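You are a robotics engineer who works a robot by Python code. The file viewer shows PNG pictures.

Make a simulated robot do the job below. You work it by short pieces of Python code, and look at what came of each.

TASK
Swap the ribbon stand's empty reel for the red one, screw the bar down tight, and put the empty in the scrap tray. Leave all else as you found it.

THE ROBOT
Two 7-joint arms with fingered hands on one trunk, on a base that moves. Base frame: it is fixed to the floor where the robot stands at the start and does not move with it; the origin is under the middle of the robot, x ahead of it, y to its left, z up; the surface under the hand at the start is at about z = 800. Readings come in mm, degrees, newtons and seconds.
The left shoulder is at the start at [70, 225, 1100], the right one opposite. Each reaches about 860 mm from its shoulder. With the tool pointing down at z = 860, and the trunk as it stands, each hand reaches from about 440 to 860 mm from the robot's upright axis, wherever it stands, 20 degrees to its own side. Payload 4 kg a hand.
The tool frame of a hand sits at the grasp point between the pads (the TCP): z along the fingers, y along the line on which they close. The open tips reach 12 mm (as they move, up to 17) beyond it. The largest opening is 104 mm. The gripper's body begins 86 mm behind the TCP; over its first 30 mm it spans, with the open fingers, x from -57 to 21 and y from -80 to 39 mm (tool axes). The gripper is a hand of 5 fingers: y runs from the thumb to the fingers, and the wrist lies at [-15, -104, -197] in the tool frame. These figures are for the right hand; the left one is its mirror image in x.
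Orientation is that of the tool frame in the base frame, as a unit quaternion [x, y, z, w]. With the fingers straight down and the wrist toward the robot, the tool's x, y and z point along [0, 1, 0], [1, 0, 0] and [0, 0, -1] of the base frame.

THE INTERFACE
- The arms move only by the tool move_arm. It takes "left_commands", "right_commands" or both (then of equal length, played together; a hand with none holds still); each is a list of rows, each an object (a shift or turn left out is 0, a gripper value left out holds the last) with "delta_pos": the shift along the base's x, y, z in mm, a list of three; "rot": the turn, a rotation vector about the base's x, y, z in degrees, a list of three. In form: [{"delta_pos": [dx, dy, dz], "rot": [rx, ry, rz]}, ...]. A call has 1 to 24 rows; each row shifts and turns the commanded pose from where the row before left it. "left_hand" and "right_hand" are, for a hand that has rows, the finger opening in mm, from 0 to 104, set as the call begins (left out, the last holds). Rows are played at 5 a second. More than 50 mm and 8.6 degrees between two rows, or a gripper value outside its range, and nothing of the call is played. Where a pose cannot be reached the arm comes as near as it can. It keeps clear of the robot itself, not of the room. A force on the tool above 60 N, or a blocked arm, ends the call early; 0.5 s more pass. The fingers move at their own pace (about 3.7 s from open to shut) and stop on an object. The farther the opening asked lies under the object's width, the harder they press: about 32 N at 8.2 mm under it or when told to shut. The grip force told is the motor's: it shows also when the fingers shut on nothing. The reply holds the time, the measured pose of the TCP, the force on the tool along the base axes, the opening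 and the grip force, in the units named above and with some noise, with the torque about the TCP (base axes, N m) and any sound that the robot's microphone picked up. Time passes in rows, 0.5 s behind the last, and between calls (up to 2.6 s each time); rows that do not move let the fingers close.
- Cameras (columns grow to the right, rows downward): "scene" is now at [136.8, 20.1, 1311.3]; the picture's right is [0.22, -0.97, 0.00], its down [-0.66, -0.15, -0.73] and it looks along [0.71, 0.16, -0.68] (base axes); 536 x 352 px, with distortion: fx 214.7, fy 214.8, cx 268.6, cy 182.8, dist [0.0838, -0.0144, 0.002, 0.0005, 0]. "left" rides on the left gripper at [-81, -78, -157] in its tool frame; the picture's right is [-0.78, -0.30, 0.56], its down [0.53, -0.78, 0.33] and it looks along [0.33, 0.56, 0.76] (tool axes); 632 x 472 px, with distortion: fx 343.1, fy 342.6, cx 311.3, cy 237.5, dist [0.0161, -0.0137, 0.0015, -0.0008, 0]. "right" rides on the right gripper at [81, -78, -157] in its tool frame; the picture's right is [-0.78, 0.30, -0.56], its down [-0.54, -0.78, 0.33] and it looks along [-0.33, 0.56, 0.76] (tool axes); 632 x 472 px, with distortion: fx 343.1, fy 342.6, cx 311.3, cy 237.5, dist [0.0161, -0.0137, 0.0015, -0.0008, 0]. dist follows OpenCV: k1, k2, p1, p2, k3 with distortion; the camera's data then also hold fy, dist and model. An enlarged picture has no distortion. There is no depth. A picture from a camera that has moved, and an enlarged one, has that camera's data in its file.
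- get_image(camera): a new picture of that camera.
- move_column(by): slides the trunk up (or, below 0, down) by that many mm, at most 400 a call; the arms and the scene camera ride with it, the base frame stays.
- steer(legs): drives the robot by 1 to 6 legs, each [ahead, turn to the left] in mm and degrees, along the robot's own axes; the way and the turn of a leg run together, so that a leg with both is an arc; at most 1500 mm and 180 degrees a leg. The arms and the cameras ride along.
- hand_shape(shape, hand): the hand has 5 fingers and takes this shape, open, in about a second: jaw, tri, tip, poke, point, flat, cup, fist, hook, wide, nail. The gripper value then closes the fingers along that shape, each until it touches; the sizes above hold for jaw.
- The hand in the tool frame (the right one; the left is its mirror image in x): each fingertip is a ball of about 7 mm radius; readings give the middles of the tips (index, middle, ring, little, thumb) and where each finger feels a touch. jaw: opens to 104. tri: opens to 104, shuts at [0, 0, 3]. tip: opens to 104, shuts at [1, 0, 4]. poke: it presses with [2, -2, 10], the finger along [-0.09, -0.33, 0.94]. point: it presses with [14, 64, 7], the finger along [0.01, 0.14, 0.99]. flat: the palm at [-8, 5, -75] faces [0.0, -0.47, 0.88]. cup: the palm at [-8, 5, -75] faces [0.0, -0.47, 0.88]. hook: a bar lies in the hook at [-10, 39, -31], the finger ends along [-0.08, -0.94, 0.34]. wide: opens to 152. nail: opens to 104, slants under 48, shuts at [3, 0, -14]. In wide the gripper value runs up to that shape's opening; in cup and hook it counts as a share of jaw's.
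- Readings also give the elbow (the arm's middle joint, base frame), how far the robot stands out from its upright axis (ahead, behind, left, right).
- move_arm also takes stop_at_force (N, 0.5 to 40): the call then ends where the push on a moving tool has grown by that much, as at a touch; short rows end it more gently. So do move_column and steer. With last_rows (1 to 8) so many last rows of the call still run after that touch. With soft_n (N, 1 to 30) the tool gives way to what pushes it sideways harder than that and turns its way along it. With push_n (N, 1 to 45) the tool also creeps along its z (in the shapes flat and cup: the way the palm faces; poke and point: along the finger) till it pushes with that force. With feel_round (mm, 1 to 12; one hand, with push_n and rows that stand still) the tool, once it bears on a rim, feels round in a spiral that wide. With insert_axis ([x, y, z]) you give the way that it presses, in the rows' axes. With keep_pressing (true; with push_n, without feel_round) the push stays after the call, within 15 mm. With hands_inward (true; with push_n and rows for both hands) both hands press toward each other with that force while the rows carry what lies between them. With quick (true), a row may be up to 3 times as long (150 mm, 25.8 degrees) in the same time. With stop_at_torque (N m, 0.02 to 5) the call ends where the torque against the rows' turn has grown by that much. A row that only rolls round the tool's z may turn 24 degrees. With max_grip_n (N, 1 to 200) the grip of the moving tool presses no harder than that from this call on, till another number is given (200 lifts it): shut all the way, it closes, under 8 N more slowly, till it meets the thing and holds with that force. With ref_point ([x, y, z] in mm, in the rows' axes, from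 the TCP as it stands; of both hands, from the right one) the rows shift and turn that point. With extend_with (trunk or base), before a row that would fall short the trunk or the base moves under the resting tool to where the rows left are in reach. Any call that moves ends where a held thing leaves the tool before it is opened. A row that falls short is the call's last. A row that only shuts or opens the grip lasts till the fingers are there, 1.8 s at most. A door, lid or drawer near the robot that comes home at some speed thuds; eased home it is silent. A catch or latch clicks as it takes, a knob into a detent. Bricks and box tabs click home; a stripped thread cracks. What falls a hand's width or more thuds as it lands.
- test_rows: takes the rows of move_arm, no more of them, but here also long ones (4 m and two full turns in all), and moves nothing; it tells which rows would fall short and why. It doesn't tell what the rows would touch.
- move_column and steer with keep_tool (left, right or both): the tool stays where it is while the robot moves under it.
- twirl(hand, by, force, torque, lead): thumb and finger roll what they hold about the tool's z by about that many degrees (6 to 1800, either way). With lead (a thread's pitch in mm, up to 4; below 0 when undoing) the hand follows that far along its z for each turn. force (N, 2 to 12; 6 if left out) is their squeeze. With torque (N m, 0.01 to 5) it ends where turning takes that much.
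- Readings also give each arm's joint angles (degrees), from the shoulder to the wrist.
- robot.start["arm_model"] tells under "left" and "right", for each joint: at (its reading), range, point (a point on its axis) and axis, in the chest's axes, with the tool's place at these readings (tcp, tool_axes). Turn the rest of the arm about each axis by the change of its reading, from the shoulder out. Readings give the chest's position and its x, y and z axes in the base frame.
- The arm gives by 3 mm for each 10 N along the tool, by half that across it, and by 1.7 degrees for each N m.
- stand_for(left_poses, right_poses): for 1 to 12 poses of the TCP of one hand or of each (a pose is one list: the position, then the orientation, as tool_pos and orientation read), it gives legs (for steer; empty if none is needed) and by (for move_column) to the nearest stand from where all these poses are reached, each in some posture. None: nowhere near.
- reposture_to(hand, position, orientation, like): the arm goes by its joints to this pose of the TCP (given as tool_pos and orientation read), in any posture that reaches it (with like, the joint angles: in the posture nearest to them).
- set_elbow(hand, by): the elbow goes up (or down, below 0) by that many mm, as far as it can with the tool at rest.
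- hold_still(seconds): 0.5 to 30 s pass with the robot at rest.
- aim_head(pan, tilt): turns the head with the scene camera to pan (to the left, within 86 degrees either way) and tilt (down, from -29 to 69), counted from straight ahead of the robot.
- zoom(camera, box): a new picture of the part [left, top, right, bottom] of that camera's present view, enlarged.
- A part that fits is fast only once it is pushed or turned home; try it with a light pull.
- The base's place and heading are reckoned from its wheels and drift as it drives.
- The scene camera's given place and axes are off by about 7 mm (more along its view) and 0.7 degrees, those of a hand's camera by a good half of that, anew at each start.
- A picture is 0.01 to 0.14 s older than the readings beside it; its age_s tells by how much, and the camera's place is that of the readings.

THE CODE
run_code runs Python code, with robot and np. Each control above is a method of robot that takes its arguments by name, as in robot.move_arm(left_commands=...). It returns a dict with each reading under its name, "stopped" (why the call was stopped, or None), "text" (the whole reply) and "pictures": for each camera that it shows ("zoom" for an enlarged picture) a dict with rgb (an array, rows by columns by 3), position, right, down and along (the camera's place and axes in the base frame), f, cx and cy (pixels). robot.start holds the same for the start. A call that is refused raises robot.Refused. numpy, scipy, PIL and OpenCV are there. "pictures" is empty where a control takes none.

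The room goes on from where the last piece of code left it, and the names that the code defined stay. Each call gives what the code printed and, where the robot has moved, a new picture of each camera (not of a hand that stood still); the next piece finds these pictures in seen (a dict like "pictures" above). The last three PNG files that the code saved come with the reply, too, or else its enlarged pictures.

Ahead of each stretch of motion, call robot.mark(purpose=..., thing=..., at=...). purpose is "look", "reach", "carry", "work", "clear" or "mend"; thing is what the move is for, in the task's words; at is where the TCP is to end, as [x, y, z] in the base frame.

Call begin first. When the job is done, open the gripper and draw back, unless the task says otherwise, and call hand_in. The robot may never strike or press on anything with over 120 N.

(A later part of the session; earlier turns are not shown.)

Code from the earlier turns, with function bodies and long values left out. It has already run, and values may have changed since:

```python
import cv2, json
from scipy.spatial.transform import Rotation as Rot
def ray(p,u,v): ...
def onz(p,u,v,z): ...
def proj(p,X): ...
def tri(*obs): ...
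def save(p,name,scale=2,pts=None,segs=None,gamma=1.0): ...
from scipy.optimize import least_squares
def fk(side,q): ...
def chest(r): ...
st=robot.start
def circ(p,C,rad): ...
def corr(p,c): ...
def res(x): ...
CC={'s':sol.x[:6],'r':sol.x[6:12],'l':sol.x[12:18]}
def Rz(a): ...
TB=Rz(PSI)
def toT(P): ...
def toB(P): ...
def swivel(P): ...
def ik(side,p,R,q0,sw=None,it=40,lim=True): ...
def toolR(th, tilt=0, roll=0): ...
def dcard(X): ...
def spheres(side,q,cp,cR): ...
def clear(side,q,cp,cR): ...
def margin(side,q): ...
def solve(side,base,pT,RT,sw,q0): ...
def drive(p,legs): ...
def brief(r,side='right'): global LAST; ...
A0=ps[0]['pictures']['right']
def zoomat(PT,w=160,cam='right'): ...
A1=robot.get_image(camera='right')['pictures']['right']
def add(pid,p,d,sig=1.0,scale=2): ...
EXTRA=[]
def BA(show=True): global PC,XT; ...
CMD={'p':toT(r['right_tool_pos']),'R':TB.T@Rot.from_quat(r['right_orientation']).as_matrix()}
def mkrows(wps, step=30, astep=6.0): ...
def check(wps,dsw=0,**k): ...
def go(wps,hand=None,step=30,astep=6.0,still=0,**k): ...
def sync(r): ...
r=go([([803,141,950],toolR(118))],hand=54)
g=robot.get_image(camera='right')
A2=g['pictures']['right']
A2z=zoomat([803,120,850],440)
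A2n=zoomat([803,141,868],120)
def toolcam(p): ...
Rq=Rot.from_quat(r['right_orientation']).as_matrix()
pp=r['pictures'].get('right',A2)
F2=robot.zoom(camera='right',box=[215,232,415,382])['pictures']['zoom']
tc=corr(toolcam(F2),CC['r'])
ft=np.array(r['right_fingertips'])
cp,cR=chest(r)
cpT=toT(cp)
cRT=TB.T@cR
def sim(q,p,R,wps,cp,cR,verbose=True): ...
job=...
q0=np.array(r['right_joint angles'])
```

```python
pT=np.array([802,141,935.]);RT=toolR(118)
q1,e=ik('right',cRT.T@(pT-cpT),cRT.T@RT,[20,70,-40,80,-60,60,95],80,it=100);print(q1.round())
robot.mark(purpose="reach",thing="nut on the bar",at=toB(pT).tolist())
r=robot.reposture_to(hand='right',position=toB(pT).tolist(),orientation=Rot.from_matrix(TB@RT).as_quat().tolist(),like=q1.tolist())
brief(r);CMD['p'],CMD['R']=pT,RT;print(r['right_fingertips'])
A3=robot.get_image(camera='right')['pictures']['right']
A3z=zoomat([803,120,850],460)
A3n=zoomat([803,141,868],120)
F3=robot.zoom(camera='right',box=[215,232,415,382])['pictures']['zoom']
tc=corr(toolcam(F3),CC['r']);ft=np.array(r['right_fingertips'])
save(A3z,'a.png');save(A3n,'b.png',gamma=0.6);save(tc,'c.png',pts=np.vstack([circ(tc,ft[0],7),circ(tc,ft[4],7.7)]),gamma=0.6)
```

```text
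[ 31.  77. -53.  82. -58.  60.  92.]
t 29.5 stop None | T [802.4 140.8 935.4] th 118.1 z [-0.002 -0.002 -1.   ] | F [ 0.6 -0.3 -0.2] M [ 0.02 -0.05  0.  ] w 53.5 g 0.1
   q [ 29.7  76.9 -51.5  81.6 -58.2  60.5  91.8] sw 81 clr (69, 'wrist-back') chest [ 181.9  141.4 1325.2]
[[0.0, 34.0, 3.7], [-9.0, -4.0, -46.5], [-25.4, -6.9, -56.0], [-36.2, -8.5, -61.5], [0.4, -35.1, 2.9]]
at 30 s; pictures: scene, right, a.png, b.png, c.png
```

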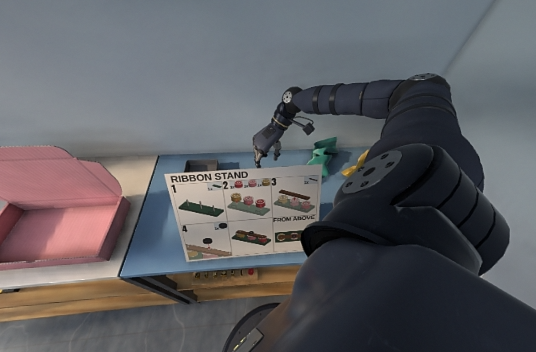

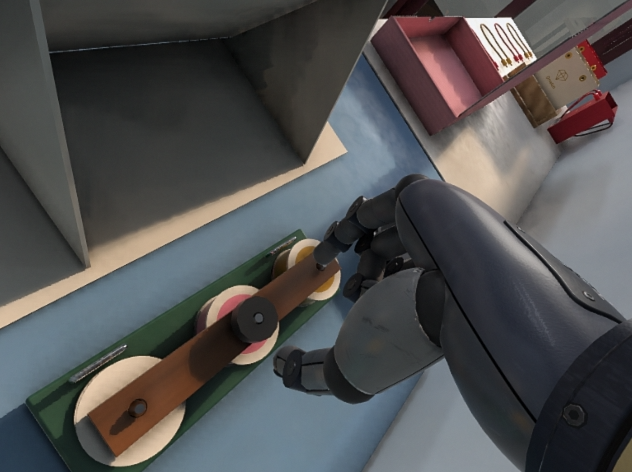

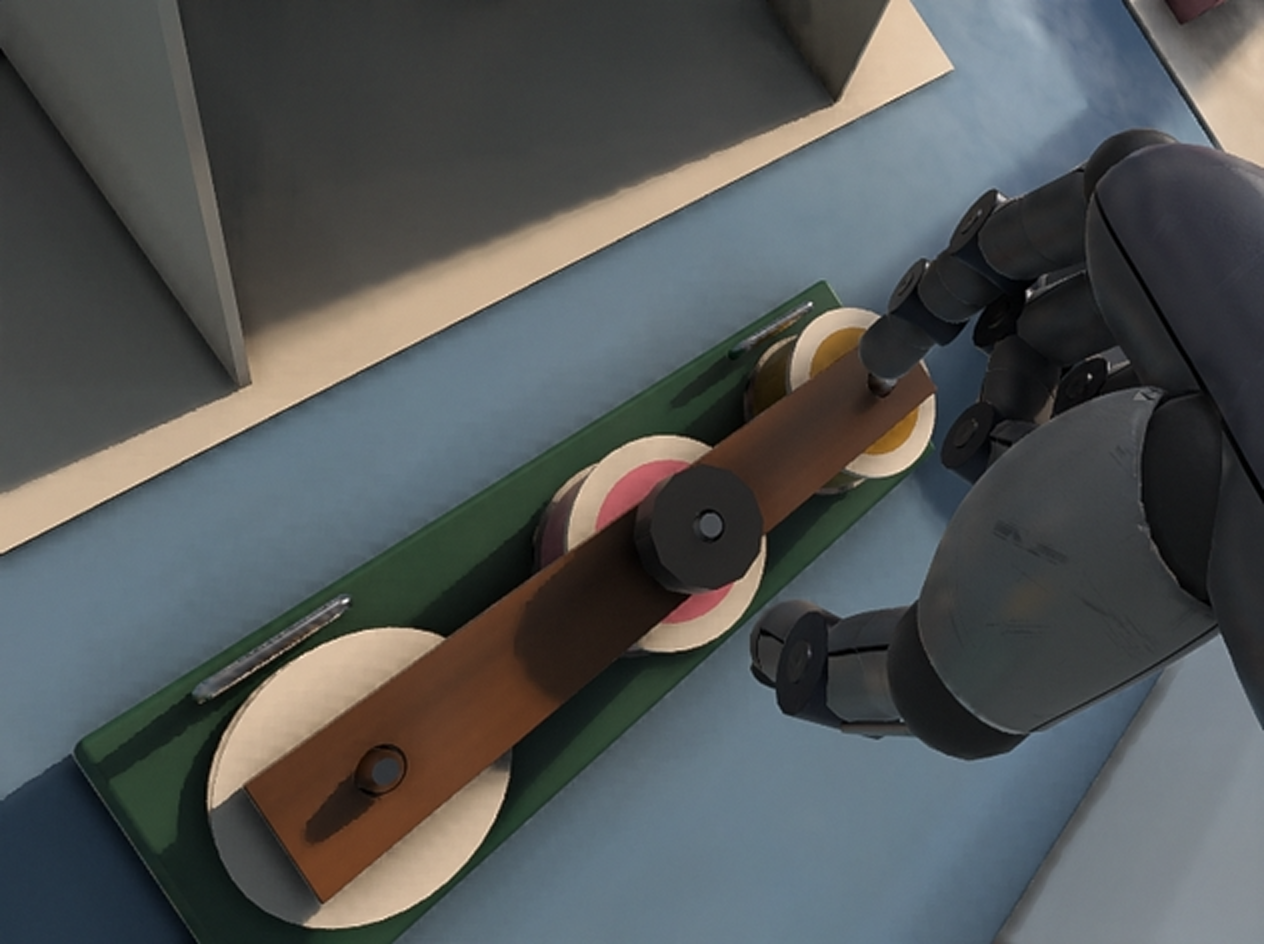

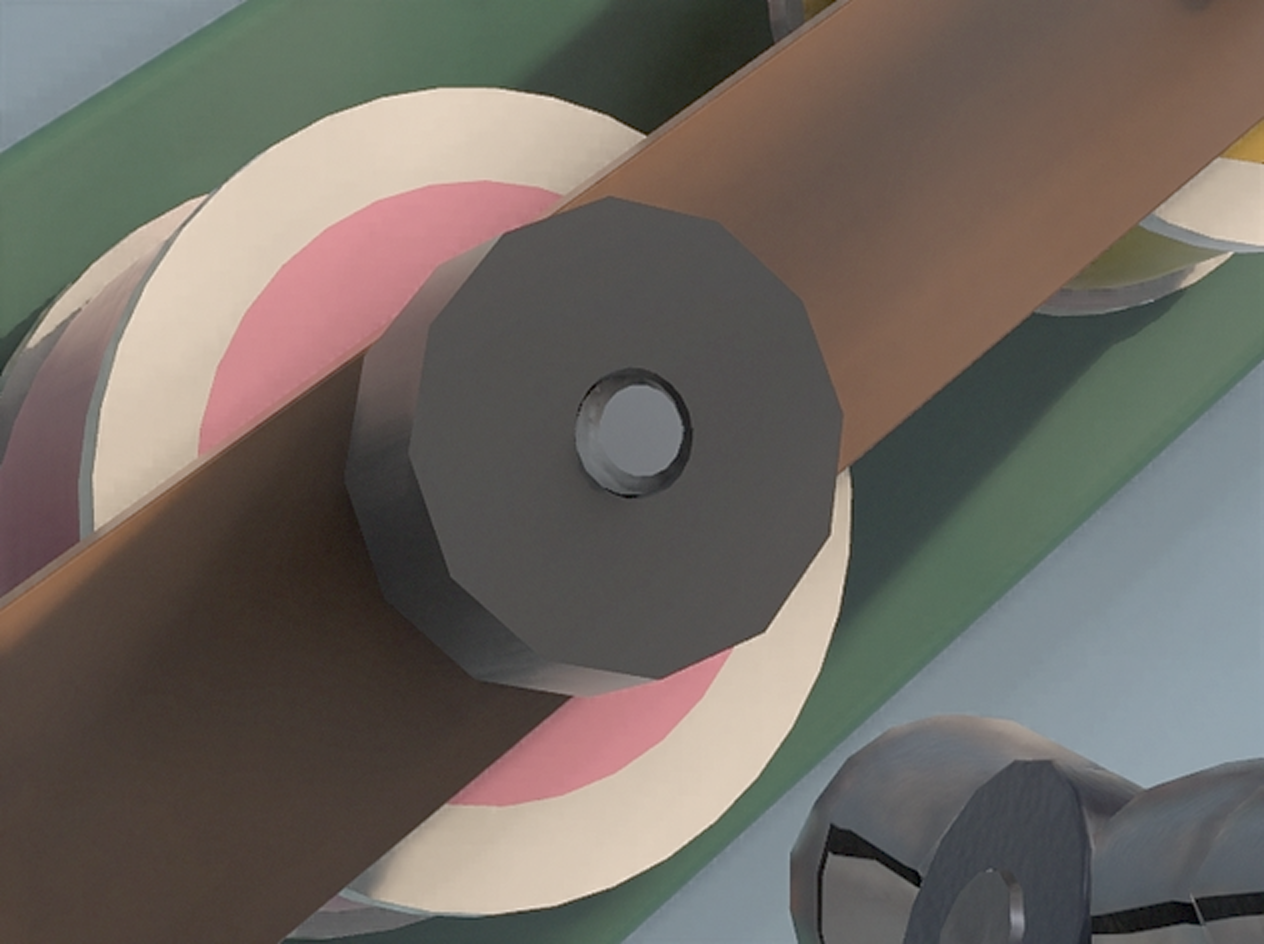

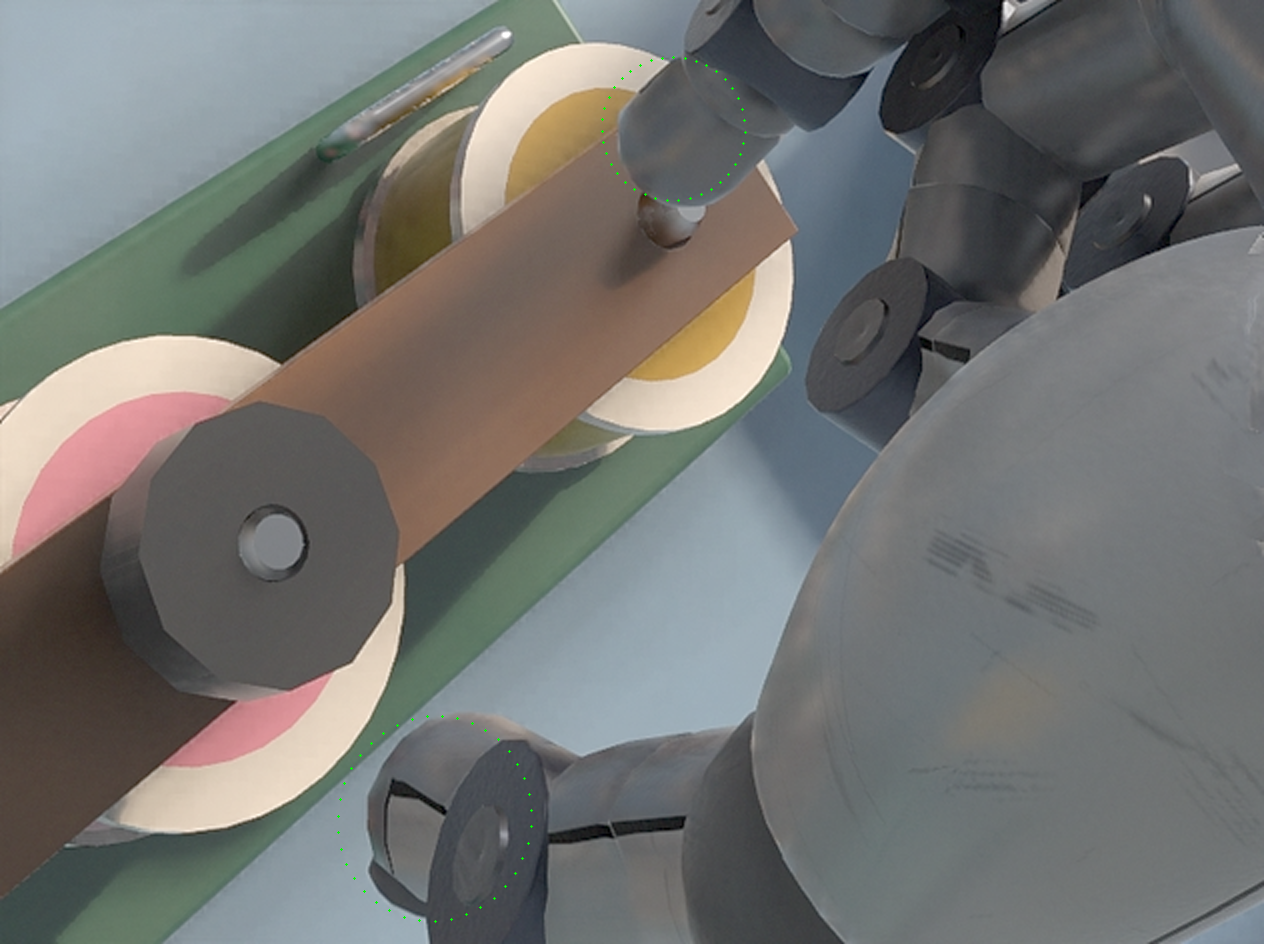

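```python
add('A3',A3z,{'pinR':(385,771),'barNR':(244,787),'barFR':(323,904),'baseNL':(825,279),'strutR':(245,388),'footL':(955,70),'strutL':(836,103)},0.7)
add('A3',A3n,{'pinM':(641,430)},1.0)
add('A3',F3,{'barFL':(797,231)},1.0);add('A2',F2,{'barFL':(736,254)},1.0)
mid_uv=proj(corr(toolcam(F3),CC['r']),[0,0,3.5])[0]+np.array([7.5,2.5])
TF3=toolcam(F3)
EXTRA.append(lambda c,pc,XX:(proj(corr(TF3,c),[0,0,3.5])[0]-mid_uv)/3.0)
BA()
def cam(p,pid=None): return corr(p,CC['r']+(PC[pid] if pid in PC else 0))
def at(p,pid,u,v,z): return toT(onz(cam(p,pid),(u+.5)/2-.5,(v+.5)/2-.5,z))
def height(p,pid,top,bot,z):
    T=at(p,pid,*top,z);s=least_squares(lambda h:(proj(cam(p,pid),toB(T-[0,0,h[0]]))[0]+.5)*2-.5-bot,[5.]);return s.x[0].round(1),s.fun.round(1)
zn=XT['pinM'][2]-1
V=np.array([at(A3n,'A3',u,v,zn) for u,v in [(610,196),(716,219),(801,298),(844,413),(831,537),(766,632),(661,680),(546,660),(451,577),(409,456),(430,328),(503,233)]])
c=V.mean(0);print(c,np.linalg.norm(V-c,axis=1).round(1),(np.degrees(np.arctan2(*(V-c)[:,[1,0]].T))%30).round(1))
print(height(A3n,'A3',(451,577),(387,597),zn),height(A3n,'A3',(409,456),(345,477),zn),height(A3n,'A3',(546,660),(477,679),zn))
def fitc(P):
    P=np.array(P)[:,:2];s=least_squares(lambda x:np.linalg.norm(P-x[:2],axis=1)-x[2],[*P.mean(0),20]);return s.x.round(1),np.abs(s.fun).max().round(2)
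for z in (843,846,849): print(z,fitc([at(A3n,'A3',u,v,z) for u,v in [(470,87),(645,134),(220,190),(110,375),(93,520),(852,520),(760,770),(490,914),(360,880)]]))
print('holeR',fitc([at(A3z,'A3',u,v,XT['barNR'][2]) for u,v in [(355,770),(407,768),(382,743),(380,797)]]))
print('nut hole',fitc([at(A3n,'A3',u,v,zn) for u,v in [(575,432),(692,432),(635,368),(632,498)]]))
```

```text
cam [-1.46 -0.03 -0.26 -0.05  0.01  0.24] sd [0.77 0.89 2.24 0.14 0.18 0.22] rms 0.49 max 1.8
TL [ 668.6  419.5 1062. ] [2.3 3.8 2.9]
barFL [815.5 245.3 853.9] [0.8 1.7 2.5]
barFR [812.1  36.4 853.9] [1.  1.4 2.5]
barNL [788.  245.9 853.9] [0.9 1.7 2.5]
barNR [784.3  36.8 853.9] [1.  1.4 2.5]
baseFL [841.2 264.5 812.6] [0.9 1.6 2.7]
baseNL [762.9 264.9 812.7] [1.  1.8 2.7]
footL [709.8 420.3 801.4] [1.4 1.9 2.3]
pinL [801.4 225.2 860.8] [0.8 1.7 2.8]
pinM [800.  140.7 870.9] [0.7 1.5 2.3]
pinR [798.5  56.2 860.8] [0.9 1.4 2.8]
strutL [699.8 335.5 801.3] [1.3 1.8 2.4]
strutR [702.2  84.8 801.3] [1.1 1.5 2.3]
[799.9175191  140.72939375 869.93600508] [15.9 16.  15.9 16.  16.  15.9 15.9 15.8 15.9 15.9 15.8 15.9] [29.1 29.9 29.9 29.4 28.7 29.5 29.3 29.4 29.1 29.8 29.4 29.4]
(np.float64(10.5), array([0.1, 0.2])) (np.float64(10.6), array([1.3, 3.3])) (np.float64(11.0), array([-0.3, -1.1]))
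843 (array([800.4, 142.7,  29.2]), np.float64(0.57))
846 (array([800. , 141.4,  28.9]), np.float64(0.57))
849 (array([799.6, 140.1,  28.5]), np.float64(0.56))
holeR (array([798.5,  56.5,   5.1]), np.float64(0.08))
nut hole (array([799.9, 140.7,   4.3]), np.float64(0.0))
at 30 s; pictures: none, as the robot has not moved
```

```python
wp=[([800,140.7,885],toolR(104.5),17),([800,140.7,869],None,8)]
check(wp)
robot.mark(purpose="reach",thing="nut on the bar",at=toB(wp[-1][0]).tolist())
r=go(wp,hand=42,still=1);print(r['right_fingertips'])
def shot(box=[232,240,392,360],g=0.6,name='a.png'):
    p=robot.zoom(camera='right',box=box)['pictures']['zoom'];save(p,name,gamma=g);return p
A4n=shot();A4=robot.get_image(camera='right')['pictures']['right'];save(A4,'b.png')
```

```text
fixed 5 rows; worst (39, 'cam-card', [800.0, 141.0, 885.0]) err 0.1 q [ 14.  72. -41.  80. -62.  48.  99.] sw 81
minnorm 5 rows; worst (39, 'cam-card', [800.0, 141.0, 885.0]) err 0.1 q [ 23.  74. -54.  80. -56.  45.  96.] sw 75
every row is in reach
right fingertips at the last pose, as now bent (base frame): [[693.0, 419.0, 865.0], [722.0, 393.0, 916.0], [737.0, 399.0, 925.0], [746.0, 404.0, 931.0], [731.0, 362.0, 866.0]]
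t 30.9 stop None | T [800.  139.7 868.1] th 104.7 z [ 0.  0. -1.] | F [-0.4 -0.7 -0.1] M [ 0.04  0.01 -0.03] w 40.6 g 0.0
   q [ 22.8  74.1 -53.7  79.7 -56.4  44.8  95.8] sw 75 clr (43, 'cam-card') chest [ 181.9  141.6 1325.2]
   cmd [800.  140.7 869. ] {"right joints allow a turn about the tool's z of": [30.0, -260.0]}
[[-0.2, 27.2, 4.2], [-9.0, -4.0, -46.5], [-25.2, -6.8, -54.6], [-35.6, -8.3, -60.2], [0.2, -29.1, 2.8]]
at 31 s; pictures: scene, right, a.png, b.png
```

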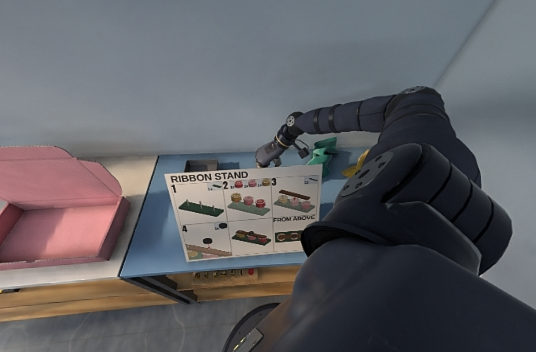

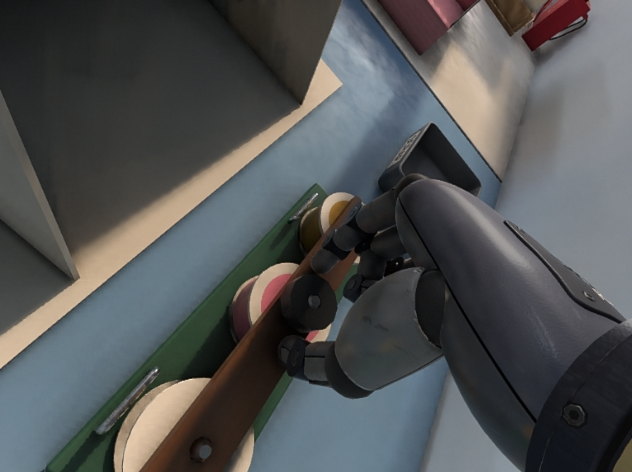

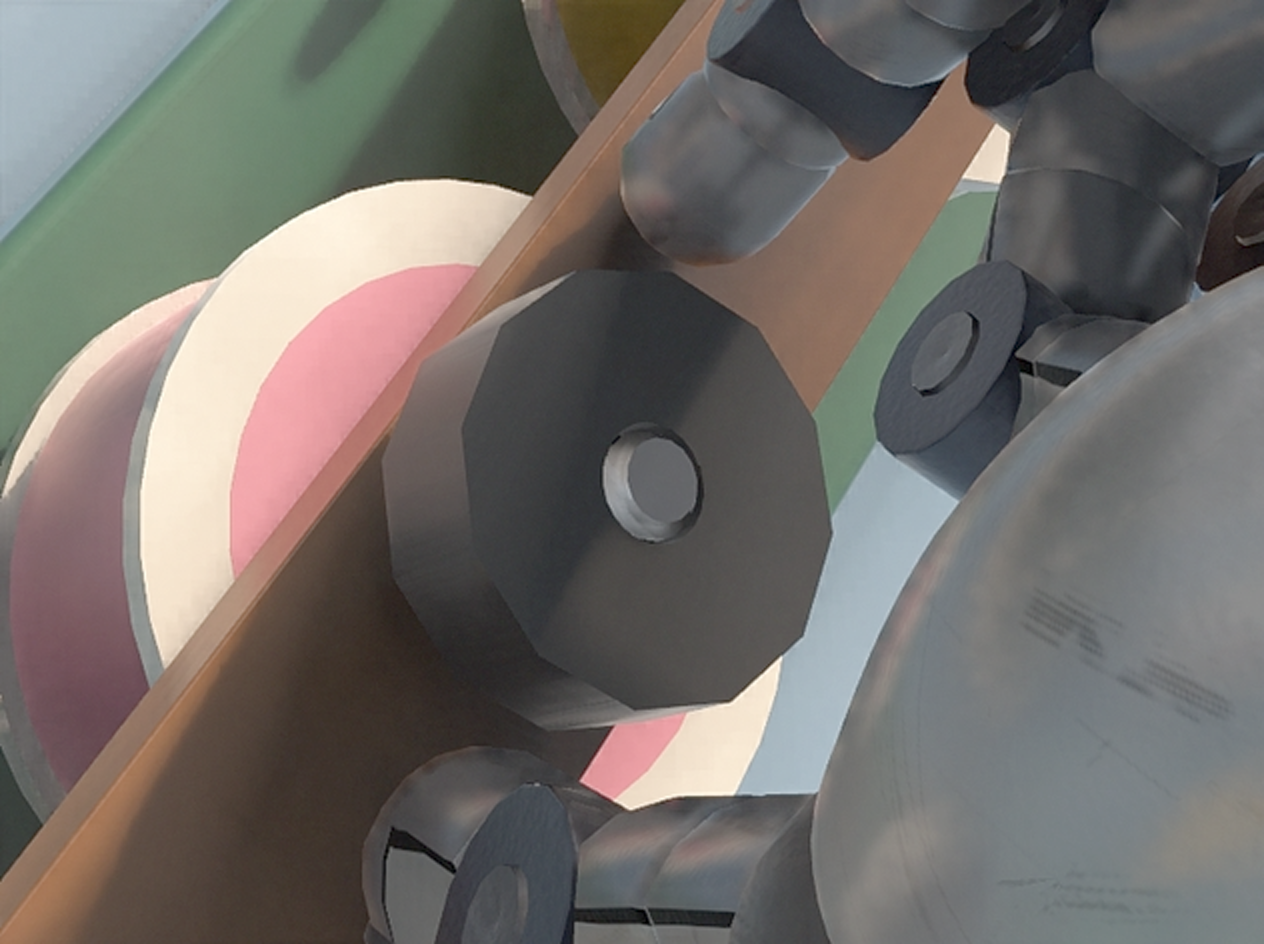

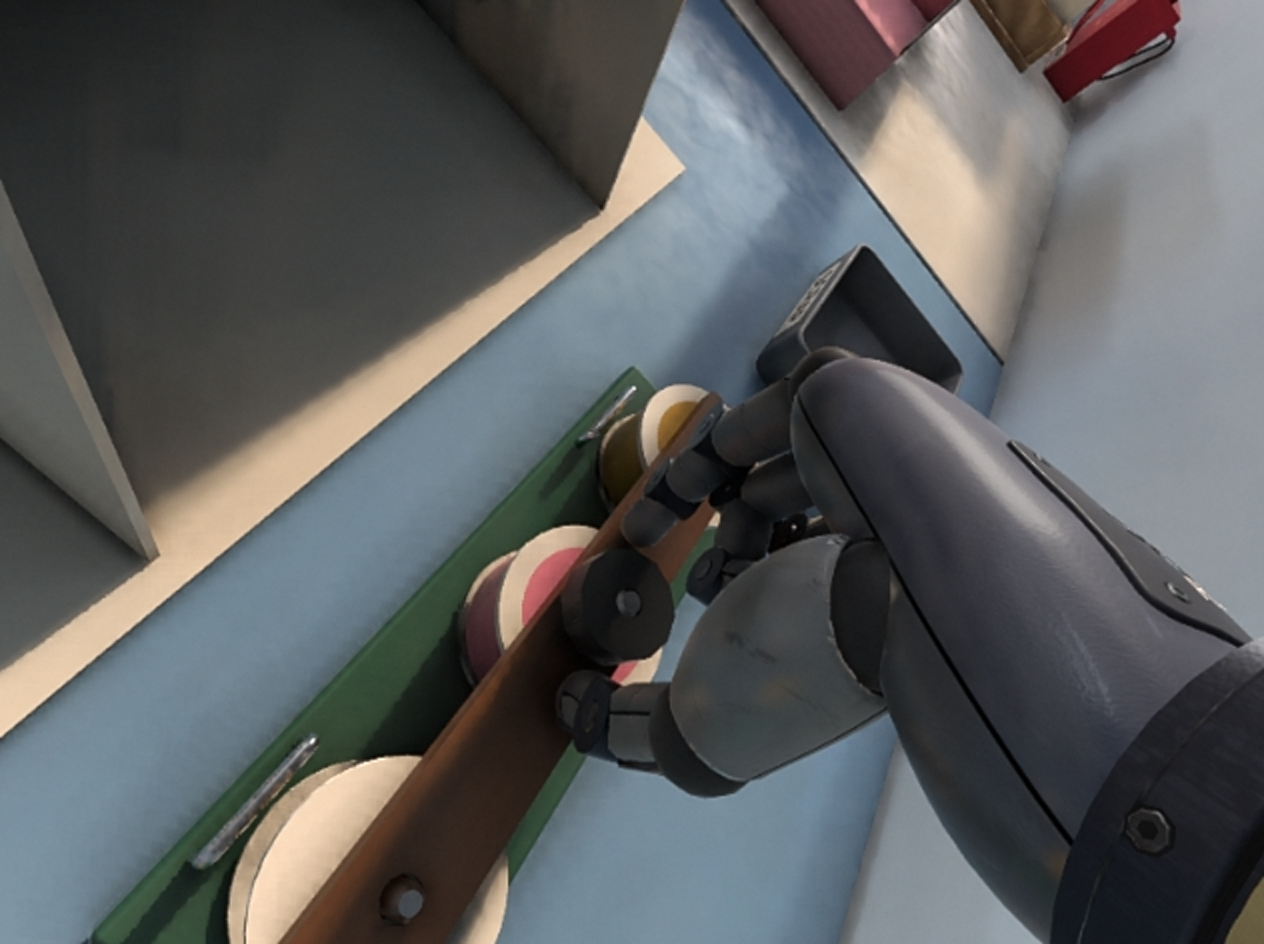

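```python
add('A4',A4,{'pinR':(409,905),'baseNL':(634,366),'strutR':(154,559),'footL':(687,168),'strutL':(602,209),'tabBL':(1003,365)},0.5)
add('A4',A4n,{'pinM':(663,479)},1.0)
add('A4',A4n,{'nv1':(495,583),'nv2':(462,430),'nv3':(833,531),'nv4':(733,702)} if False else {'nutC':(653,482)},1.0)
add('A3',A3n,{'nutC':(633.5,432.5)},1.0);add('A2',A2n,{'nutC':(659,443)},1.0)
BA()
def intool(p,pid,PT):
    c=cam(p,pid);t=corr(toolcam(p),CC['r']);B=np.array([c['right'],c['down'],c['along']]);Bt=np.array([t['right'],t['down'],t['along']])
    return (Bt.T@(B@(toB(PT)-c['position']))+t['position']).round(1)
def attool(p,u,v,z): return onz(corr(toolcam(p),CC['r']),(u+.5)/2-.5,(v+.5)/2-.5,z)
print('nut top in tool',intool(A4n,'A4',XT['nutC']),PC['A4'].round(2))
zn=XT['nutC'][2]
V=np.array([at(A4n,'A4',u,v,zn) for u,v in [(577,271),(669,272),(757,327),(815,420),(833,531),(803,637),(733,702),(635,710),(538,654),(474,547),(462,430),(502,327)]])
c=V.mean(0);print(c,np.linalg.norm(V-c,axis=1).round(1))
print(height(A4n,'A4',(462,430),(382,464),zn),height(A4n,'A4',(474,547),(393,575),zn))
```

```text
cam [-1.43 -0.08 -0.31 -0.06 -0.    0.24] sd [0.72 0.82 2.06 0.12 0.16 0.19] rms 0.49 max 1.9
TL [ 668.5  419.6 1062. ] [2.3 3.7 2.8]
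barFL [815.4 245.3 853.6] [0.7 1.5 2.2]
barFR [812.   36.3 853.6] [0.9 1.2 2.3]
barNL [787.8 245.9 853.6] [0.8 1.5 2.3]
barNR [784.2  36.7 853.6] [0.8 1.2 2.3]
baseFL [841.1 264.6 812.2] [0.8 1.4 2.2]
baseNL [762.8 265.  812.3] [0.8 1.5 2.2]
footL [709.5 420.3 801.3] [1.2 1.6 2. ]
nutC [799.9 140.9 869.1] [0.6 1.3 2. ]
pinL [801.3 225.4 860.4] [0.7 1.4 2.2]
pinM [799.8 140.8 870.6] [0.6 1.3 1.9]
pinR [798.4  56.1 860.5] [0.8 1.2 2.2]
strutL [699.5 335.5 801.3] [1.1 1.5 2.1]
strutR [702.   84.8 801.3] [0.9 1.3 2.1]
tabBL [989.  600.1 799.1] [2.  2.  2.8]
nut top in tool [-2.3  0.6 -0.4] [ 0.25 -0.07  0.1  -0.02  0.03 -0.02]
[799.95995865 140.88121063 869.11647635] [15.8 15.8 15.9 15.9 16.  16.  16.  15.9 15.9 15.9 15.8 15.7]
(np.float64(11.2), array([-0.4, -1. ])) (np.float64(11.0), array([-0.1, -0.2]))
at 31 s; pictures: none, as the robot has not moved
```

```python
def tcp_of(p):
    t=toolcam(p);B=np.array([p['right'],p['down'],p['along']]).T;Bt=np.array([t['right'],t['down'],t['along']]).T;R=B@Bt.T
    return toT(p['position']-R@t['position']).round(1),(TB.T@R)[:,2].round(3)
for p in (A0,A1,A2,A3,A4,seen['right']): print(tcp_of(p),p['age_s'])
A5n=shot();print(tcp_of(A5n),A5n['age_s'])
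tc=corr(toolcam(A5n),CC['r']);t=np.linspace(0,2*np.pi,60)
save(tc,'a.png',pts=np.vstack([np.c_[16*np.cos(t),16*np.sin(t),0*t],[[0,0,0]]]),gamma=0.6)
```

```text
(array([ 797.3,  135.8, 1179.7]), array([ 0.001, -0.003, -1.   ])) 0.051
(array([ 800.1,  133.9, 1065.6]), array([ 0.005, -0.003, -1.   ])) 0.03
(array([801.6, 141.6, 949. ]), array([-0.004,  0.004, -1.   ])) 0.052
(array([799.8, 141. , 935.5]), array([-0.005,  0.001, -1.   ])) 0.051
(array([797.5, 139.5, 868.5]), array([-0.001, -0.   , -1.   ])) 0.029
(array([797.5, 139.5, 868.5]), array([-0.001, -0.   , -1.   ])) 0.029
(array([797.5, 139.5, 868.5]), array([-0.001, -0.   , -1.   ])) 0.029
at 31 s; pictures: a.png
```

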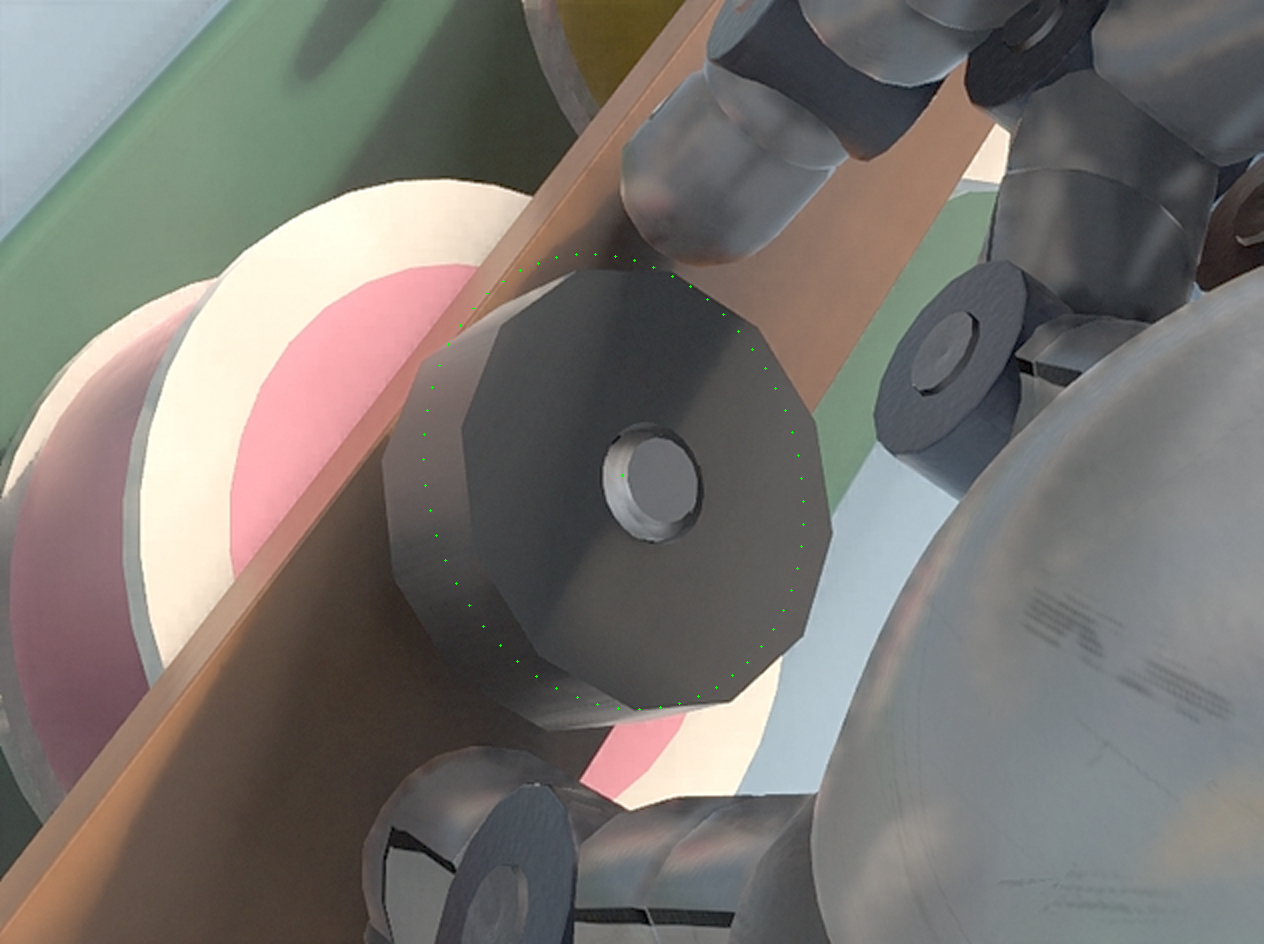

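```python
offs=[]
for i in range(4):
    r=robot.hold_still(seconds=0.5);p=robot.get_image(camera='right')['pictures']['right']
    Rq=Rot.from_quat(r['right_orientation']).as_matrix();B=np.array([p['right'],p['down'],p['along']]).T
    offs.append(Rq.T@(p['position']-r['right_tool_pos']))
    sh=cv2.phaseCorrelate(A4['rgb'][265:335,270:340,1].astype(float),p['rgb'][265:335,270:340,1].astype(float))[0]
    print(r['clock'],toT(r['right_tool_pos']).round(1),tcp_of(p),offs[-1].round(1),np.round(sh,2),toT(r['chest position']).round(1),r['right_ft_force'],r['right_fingertips'][0],r['right_fingertips'][4])
print(np.mean(offs,0))
```

```text
31.4 [799.8 139.8 868.4] (array([797.4, 139.6, 868.8]), array([-0.,  0., -1.])) [  83.1  -77.2 -157.5] [-0.03  0.22] [ 181.9  141.5 1325.2] [-0.2, -0.6, 0.6] [-0.2, 27.2, 4.2] [0.2, -29.1, 2.8]
31.9 [799.9 139.8 868.5] (array([797.5, 139.6, 869. ]), array([-0.,  0., -1.])) [  83.1  -77.2 -157.6] [-0.11  0.16] [ 181.8  141.5 1325.2] [-1.2, -0.8, 0.0] [-0.2, 27.2, 4.2] [0.2, -29.1, 2.8]
32.4 [799.9 139.8 868.6] (array([797.5, 139.6, 869. ]), array([-0.,  0., -1.])) [  83.1  -77.2 -157.5] [-0.15  0.09] [ 181.8  141.5 1325.2] [-0.4, 0.4, 0.4] [-0.2, 27.2, 4.2] [0.2, -29.1, 2.8]
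33.0 [799.9 139.8 868.5] (array([797.5, 139.6, 869. ]), array([-0.,  0., -1.])) [  83.1  -77.2 -157.6] [-0.1   0.14] [ 181.8  141.5 1325.2] [1.5, 0.3, 0.3] [-0.2, 27.2, 4.2] [0.2, -29.1, 2.8]
[  83.12106207  -77.19604291 -157.55      ]
at 33 s; pictures: scene
```

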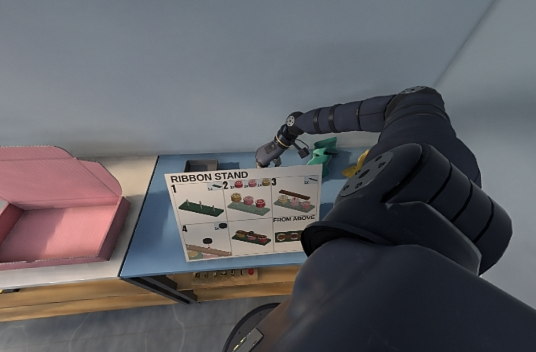

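```python
robot.mark(purpose="reach",thing="nut on the bar",at=toB([802,142,868]).tolist())
r=go([(CMD['p']+[2.0,1.4,-0.8],None)],hand=36)
B0=shot(name='a.png');print(tcp_of(B0))
robot.mark(purpose="work",thing="nut on the bar (unscrew)",at=toB([802,142,878]).tolist())
r=robot.twirl(hand='right',by=-180,force=10,lead=-2)
brief(r);print(r['text'])
B1=shot(name='b.png');print(tcp_of(B1))
```

```text
t 33.6 stop None | T [802.2 141.7 867.9] th 104.8 z [ 0.  0. -1.] | F [-0.7 -1.1 -0.4] M [ 0.   -0.02 -0.01] w 35.6 g 0.0
   q [ 23.3  73.6 -53.8  79.1 -56.7  45.3  95.9] sw 76 clr (45, 'cam-card') chest [ 181.8  141.5 1325.2]
   cmd [802.  142.1 868.2] {'right_touch': [None, None, None, None, [0.7, -17.9, 3.9]], "right joints allow a turn about the tool's z of": [30.0, -310.0]}
(array([800.5, 141.1, 868.1]), array([ 0.,  0., -1.]))
t 43.0 stop None | T [799.3 136.5 871.6] th 284.4 z [-0.002  0.    -1.   ] | F [-0.6  0.  -0.5] M [ 0.01 -0.01 -0.02] w 33.8 g 0.0
   q [  54.5   57.3  -86.4   88.  -123.6   97.8  -21.2] sw 82 clr (33, 'fore-card') chest [ 181.7  141.6 1325.2]
clock: 43.0
left_tool_pos: [-47.9, 725.7, 1243.0]
left_orientation: [0.217, 0.976, 0.0, 0.0]
left_ft_force: [-0.2, -1.3, 0.3]
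left_mean force: [-0.02, -0.17, -0.05]
left_moment: [-0.03, 0.0, -0.01]
left_gripper_width: 103.5
left_gripper_force: 0.0
left_shape: jaw
left_fingertips: [[-6.7, 58.1, 2.7], [10.8, 59.1, 3.6], [27.4, 59.9, -0.4], [42.2, 57.3, -19.3], [-0.3, -58.7, 2.5]]
left_joint angles: [5.9, 79.3, 26.3, 128.2, 79.6, -91.6, 32.9]
left_elbow: [-334.4, 510.6, 1274.8]
right_tool_pos: [712.7, 386.8, 871.6]
right_orientation: [0.958, 0.286, -0.001, 0.0]
right_ft_force: [-0.6, -0.2, -0.5]
right_mean force: [-0.11, -0.05, -0.04]
right_moment: [0.01, -0.01, -0.02]
right_gripper_width: 33.8
right_gripper_force: 0.0
right_shape: tip
right_fingertips: [[-0.2, 23.6, 3.1], [-8.4, -4.2, -47.6], [-24.5, -6.6, -57.4], [-37.5, -8.3, -65.2], [-0.1, -24.7, 2.9]]
right_joint angles: [54.5, 57.3, -86.4, 88.0, -123.6, 97.8, -21.2]
right_elbow: [667.9, 191.6, 1209.0]
trunk travel left (down, up): [-819.0, 121.0]
robot x, y, heading: [127.8, 194.4, 65.3]
stands out: [527.0, 270.0, 624.0, 559.0]
chest position: [126.4, 192.6, 1325.2]
chest axes: [[0.4229, 0.9062, -0.0001], [-0.9062, 0.4229, 0.0], [0.0, 0.0001, 1.0]]
head pan, tilt: [-50.0, 54.9]
fingers rolled: -180.0
strokes: 2
(array([798.2, 136.8, 870.3]), array([-0.,  0., -1.]))
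at 43 s; pictures: scene, right, a.png, b.png
```

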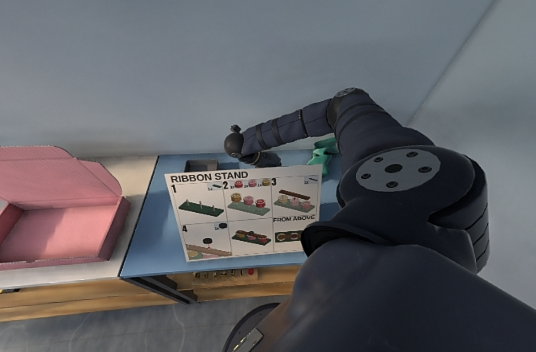

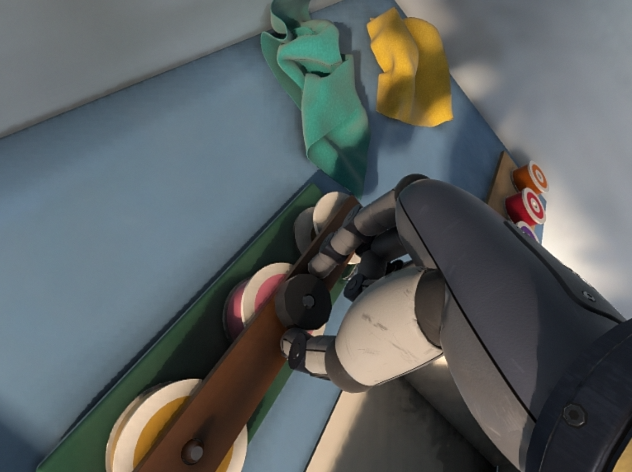

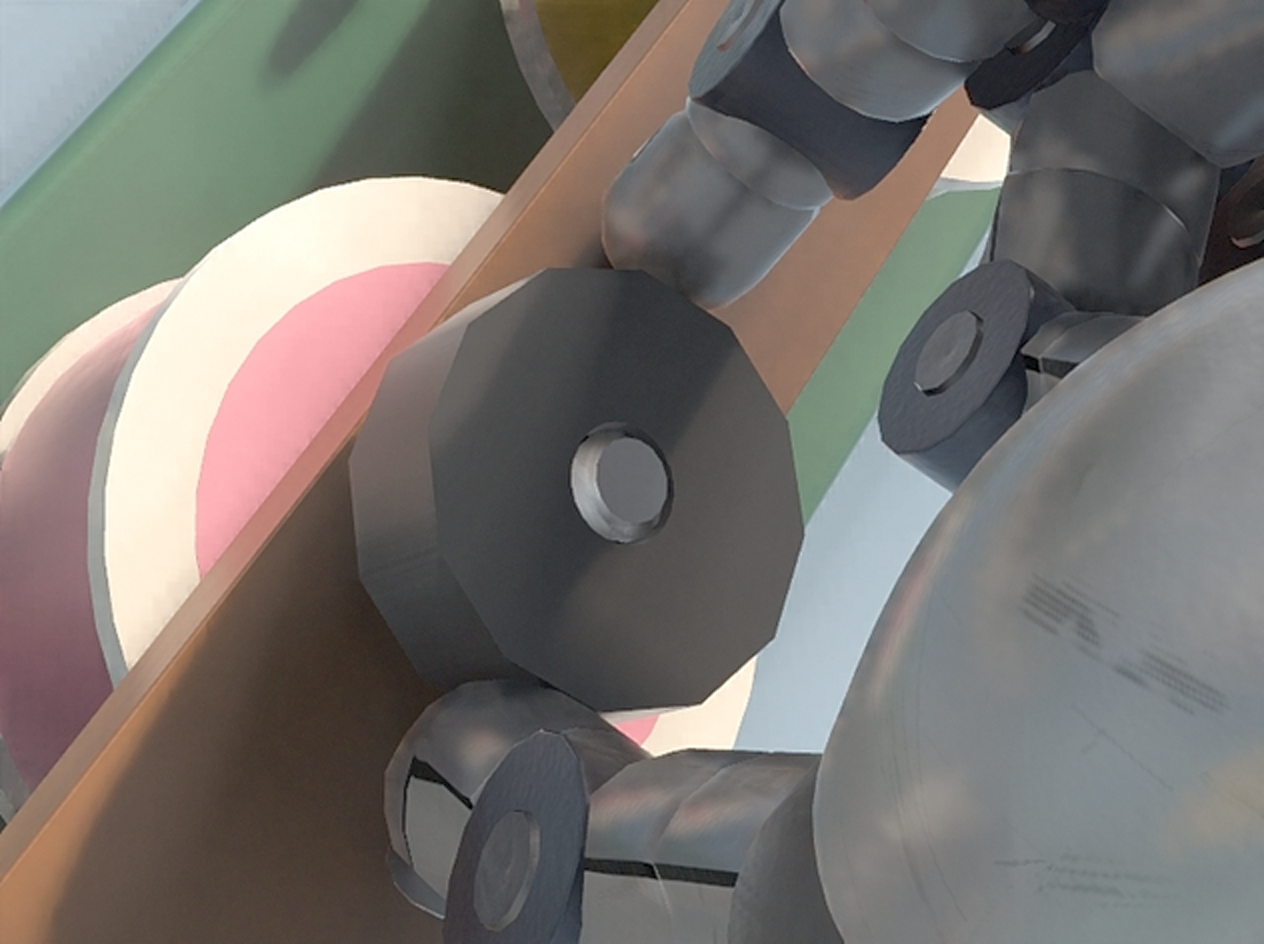

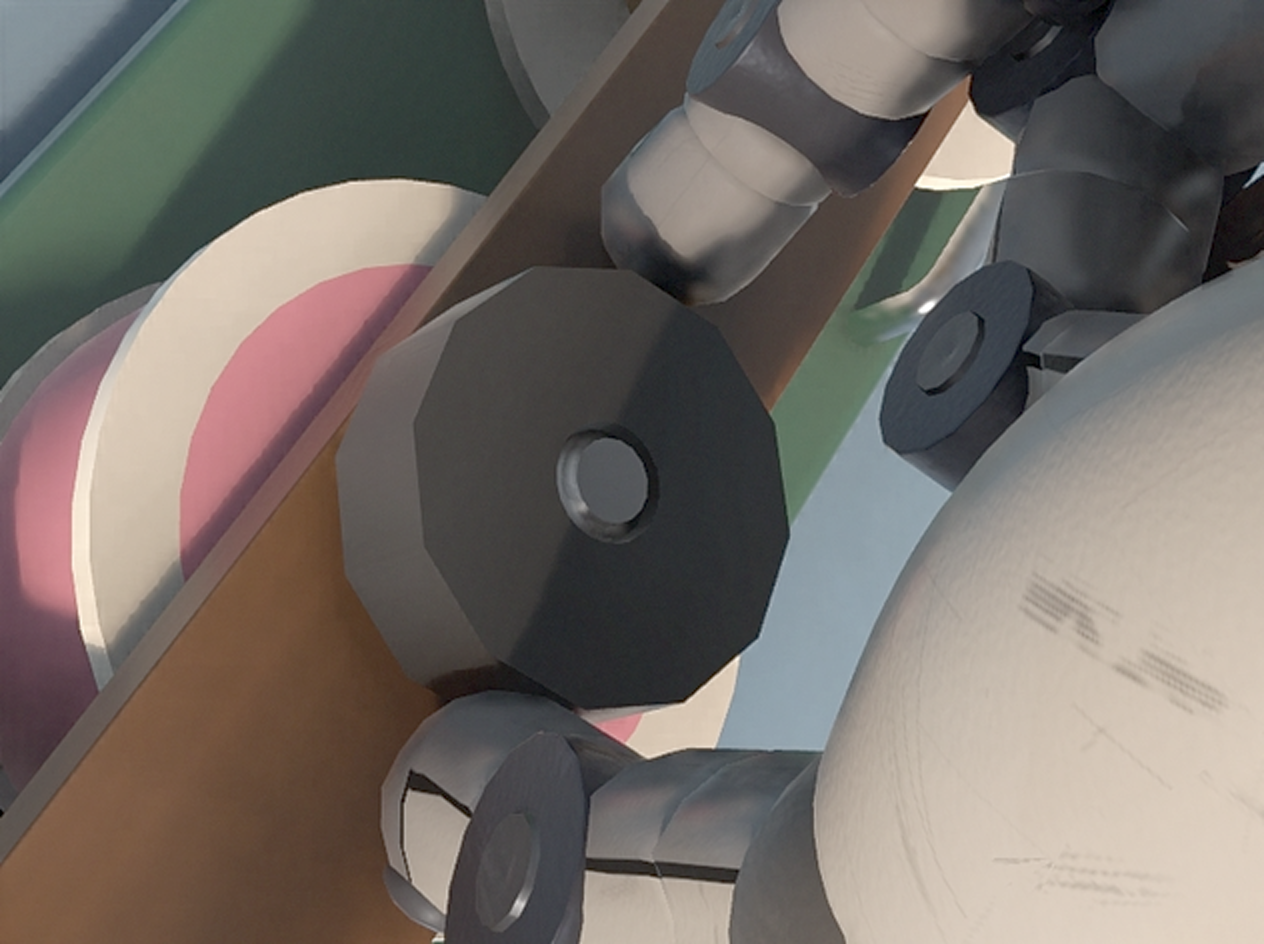

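```python
B1f=robot.get_image(camera='right')['pictures']['right']
pts=toB(np.array([XT[n] for n in XT]+[XT['footL']+(np.array([7,-420,0]))*k/20 for k in range(21)]+[XT['tabBL']+np.array([-3,-1040,0])*k/40 for k in range(41)]))
save(cam(B1f),'a.png',pts=pts,gamma=0.7)
B1z=robot.zoom(camera='right',box=[120,300,460,471])['pictures']['zoom'];save(cam(B1z),'b.png',pts=pts,gamma=0.6)
B1y=robot.zoom(camera='right',box=[240,0,580,254])['pictures']['zoom'];save(cam(B1y),'c.png',pts=pts,gamma=0.7)
print(r['stopped'],{a:r[a] for a in r if a not in st})
```

```text
None {'left_mean force': [-0.02, -0.17, -0.05], 'right_mean force': [-0.11, -0.05, -0.04], 'fingers rolled': -180.0, 'strokes': 2}
at 43 s; pictures: a.png, b.png, c.png
```

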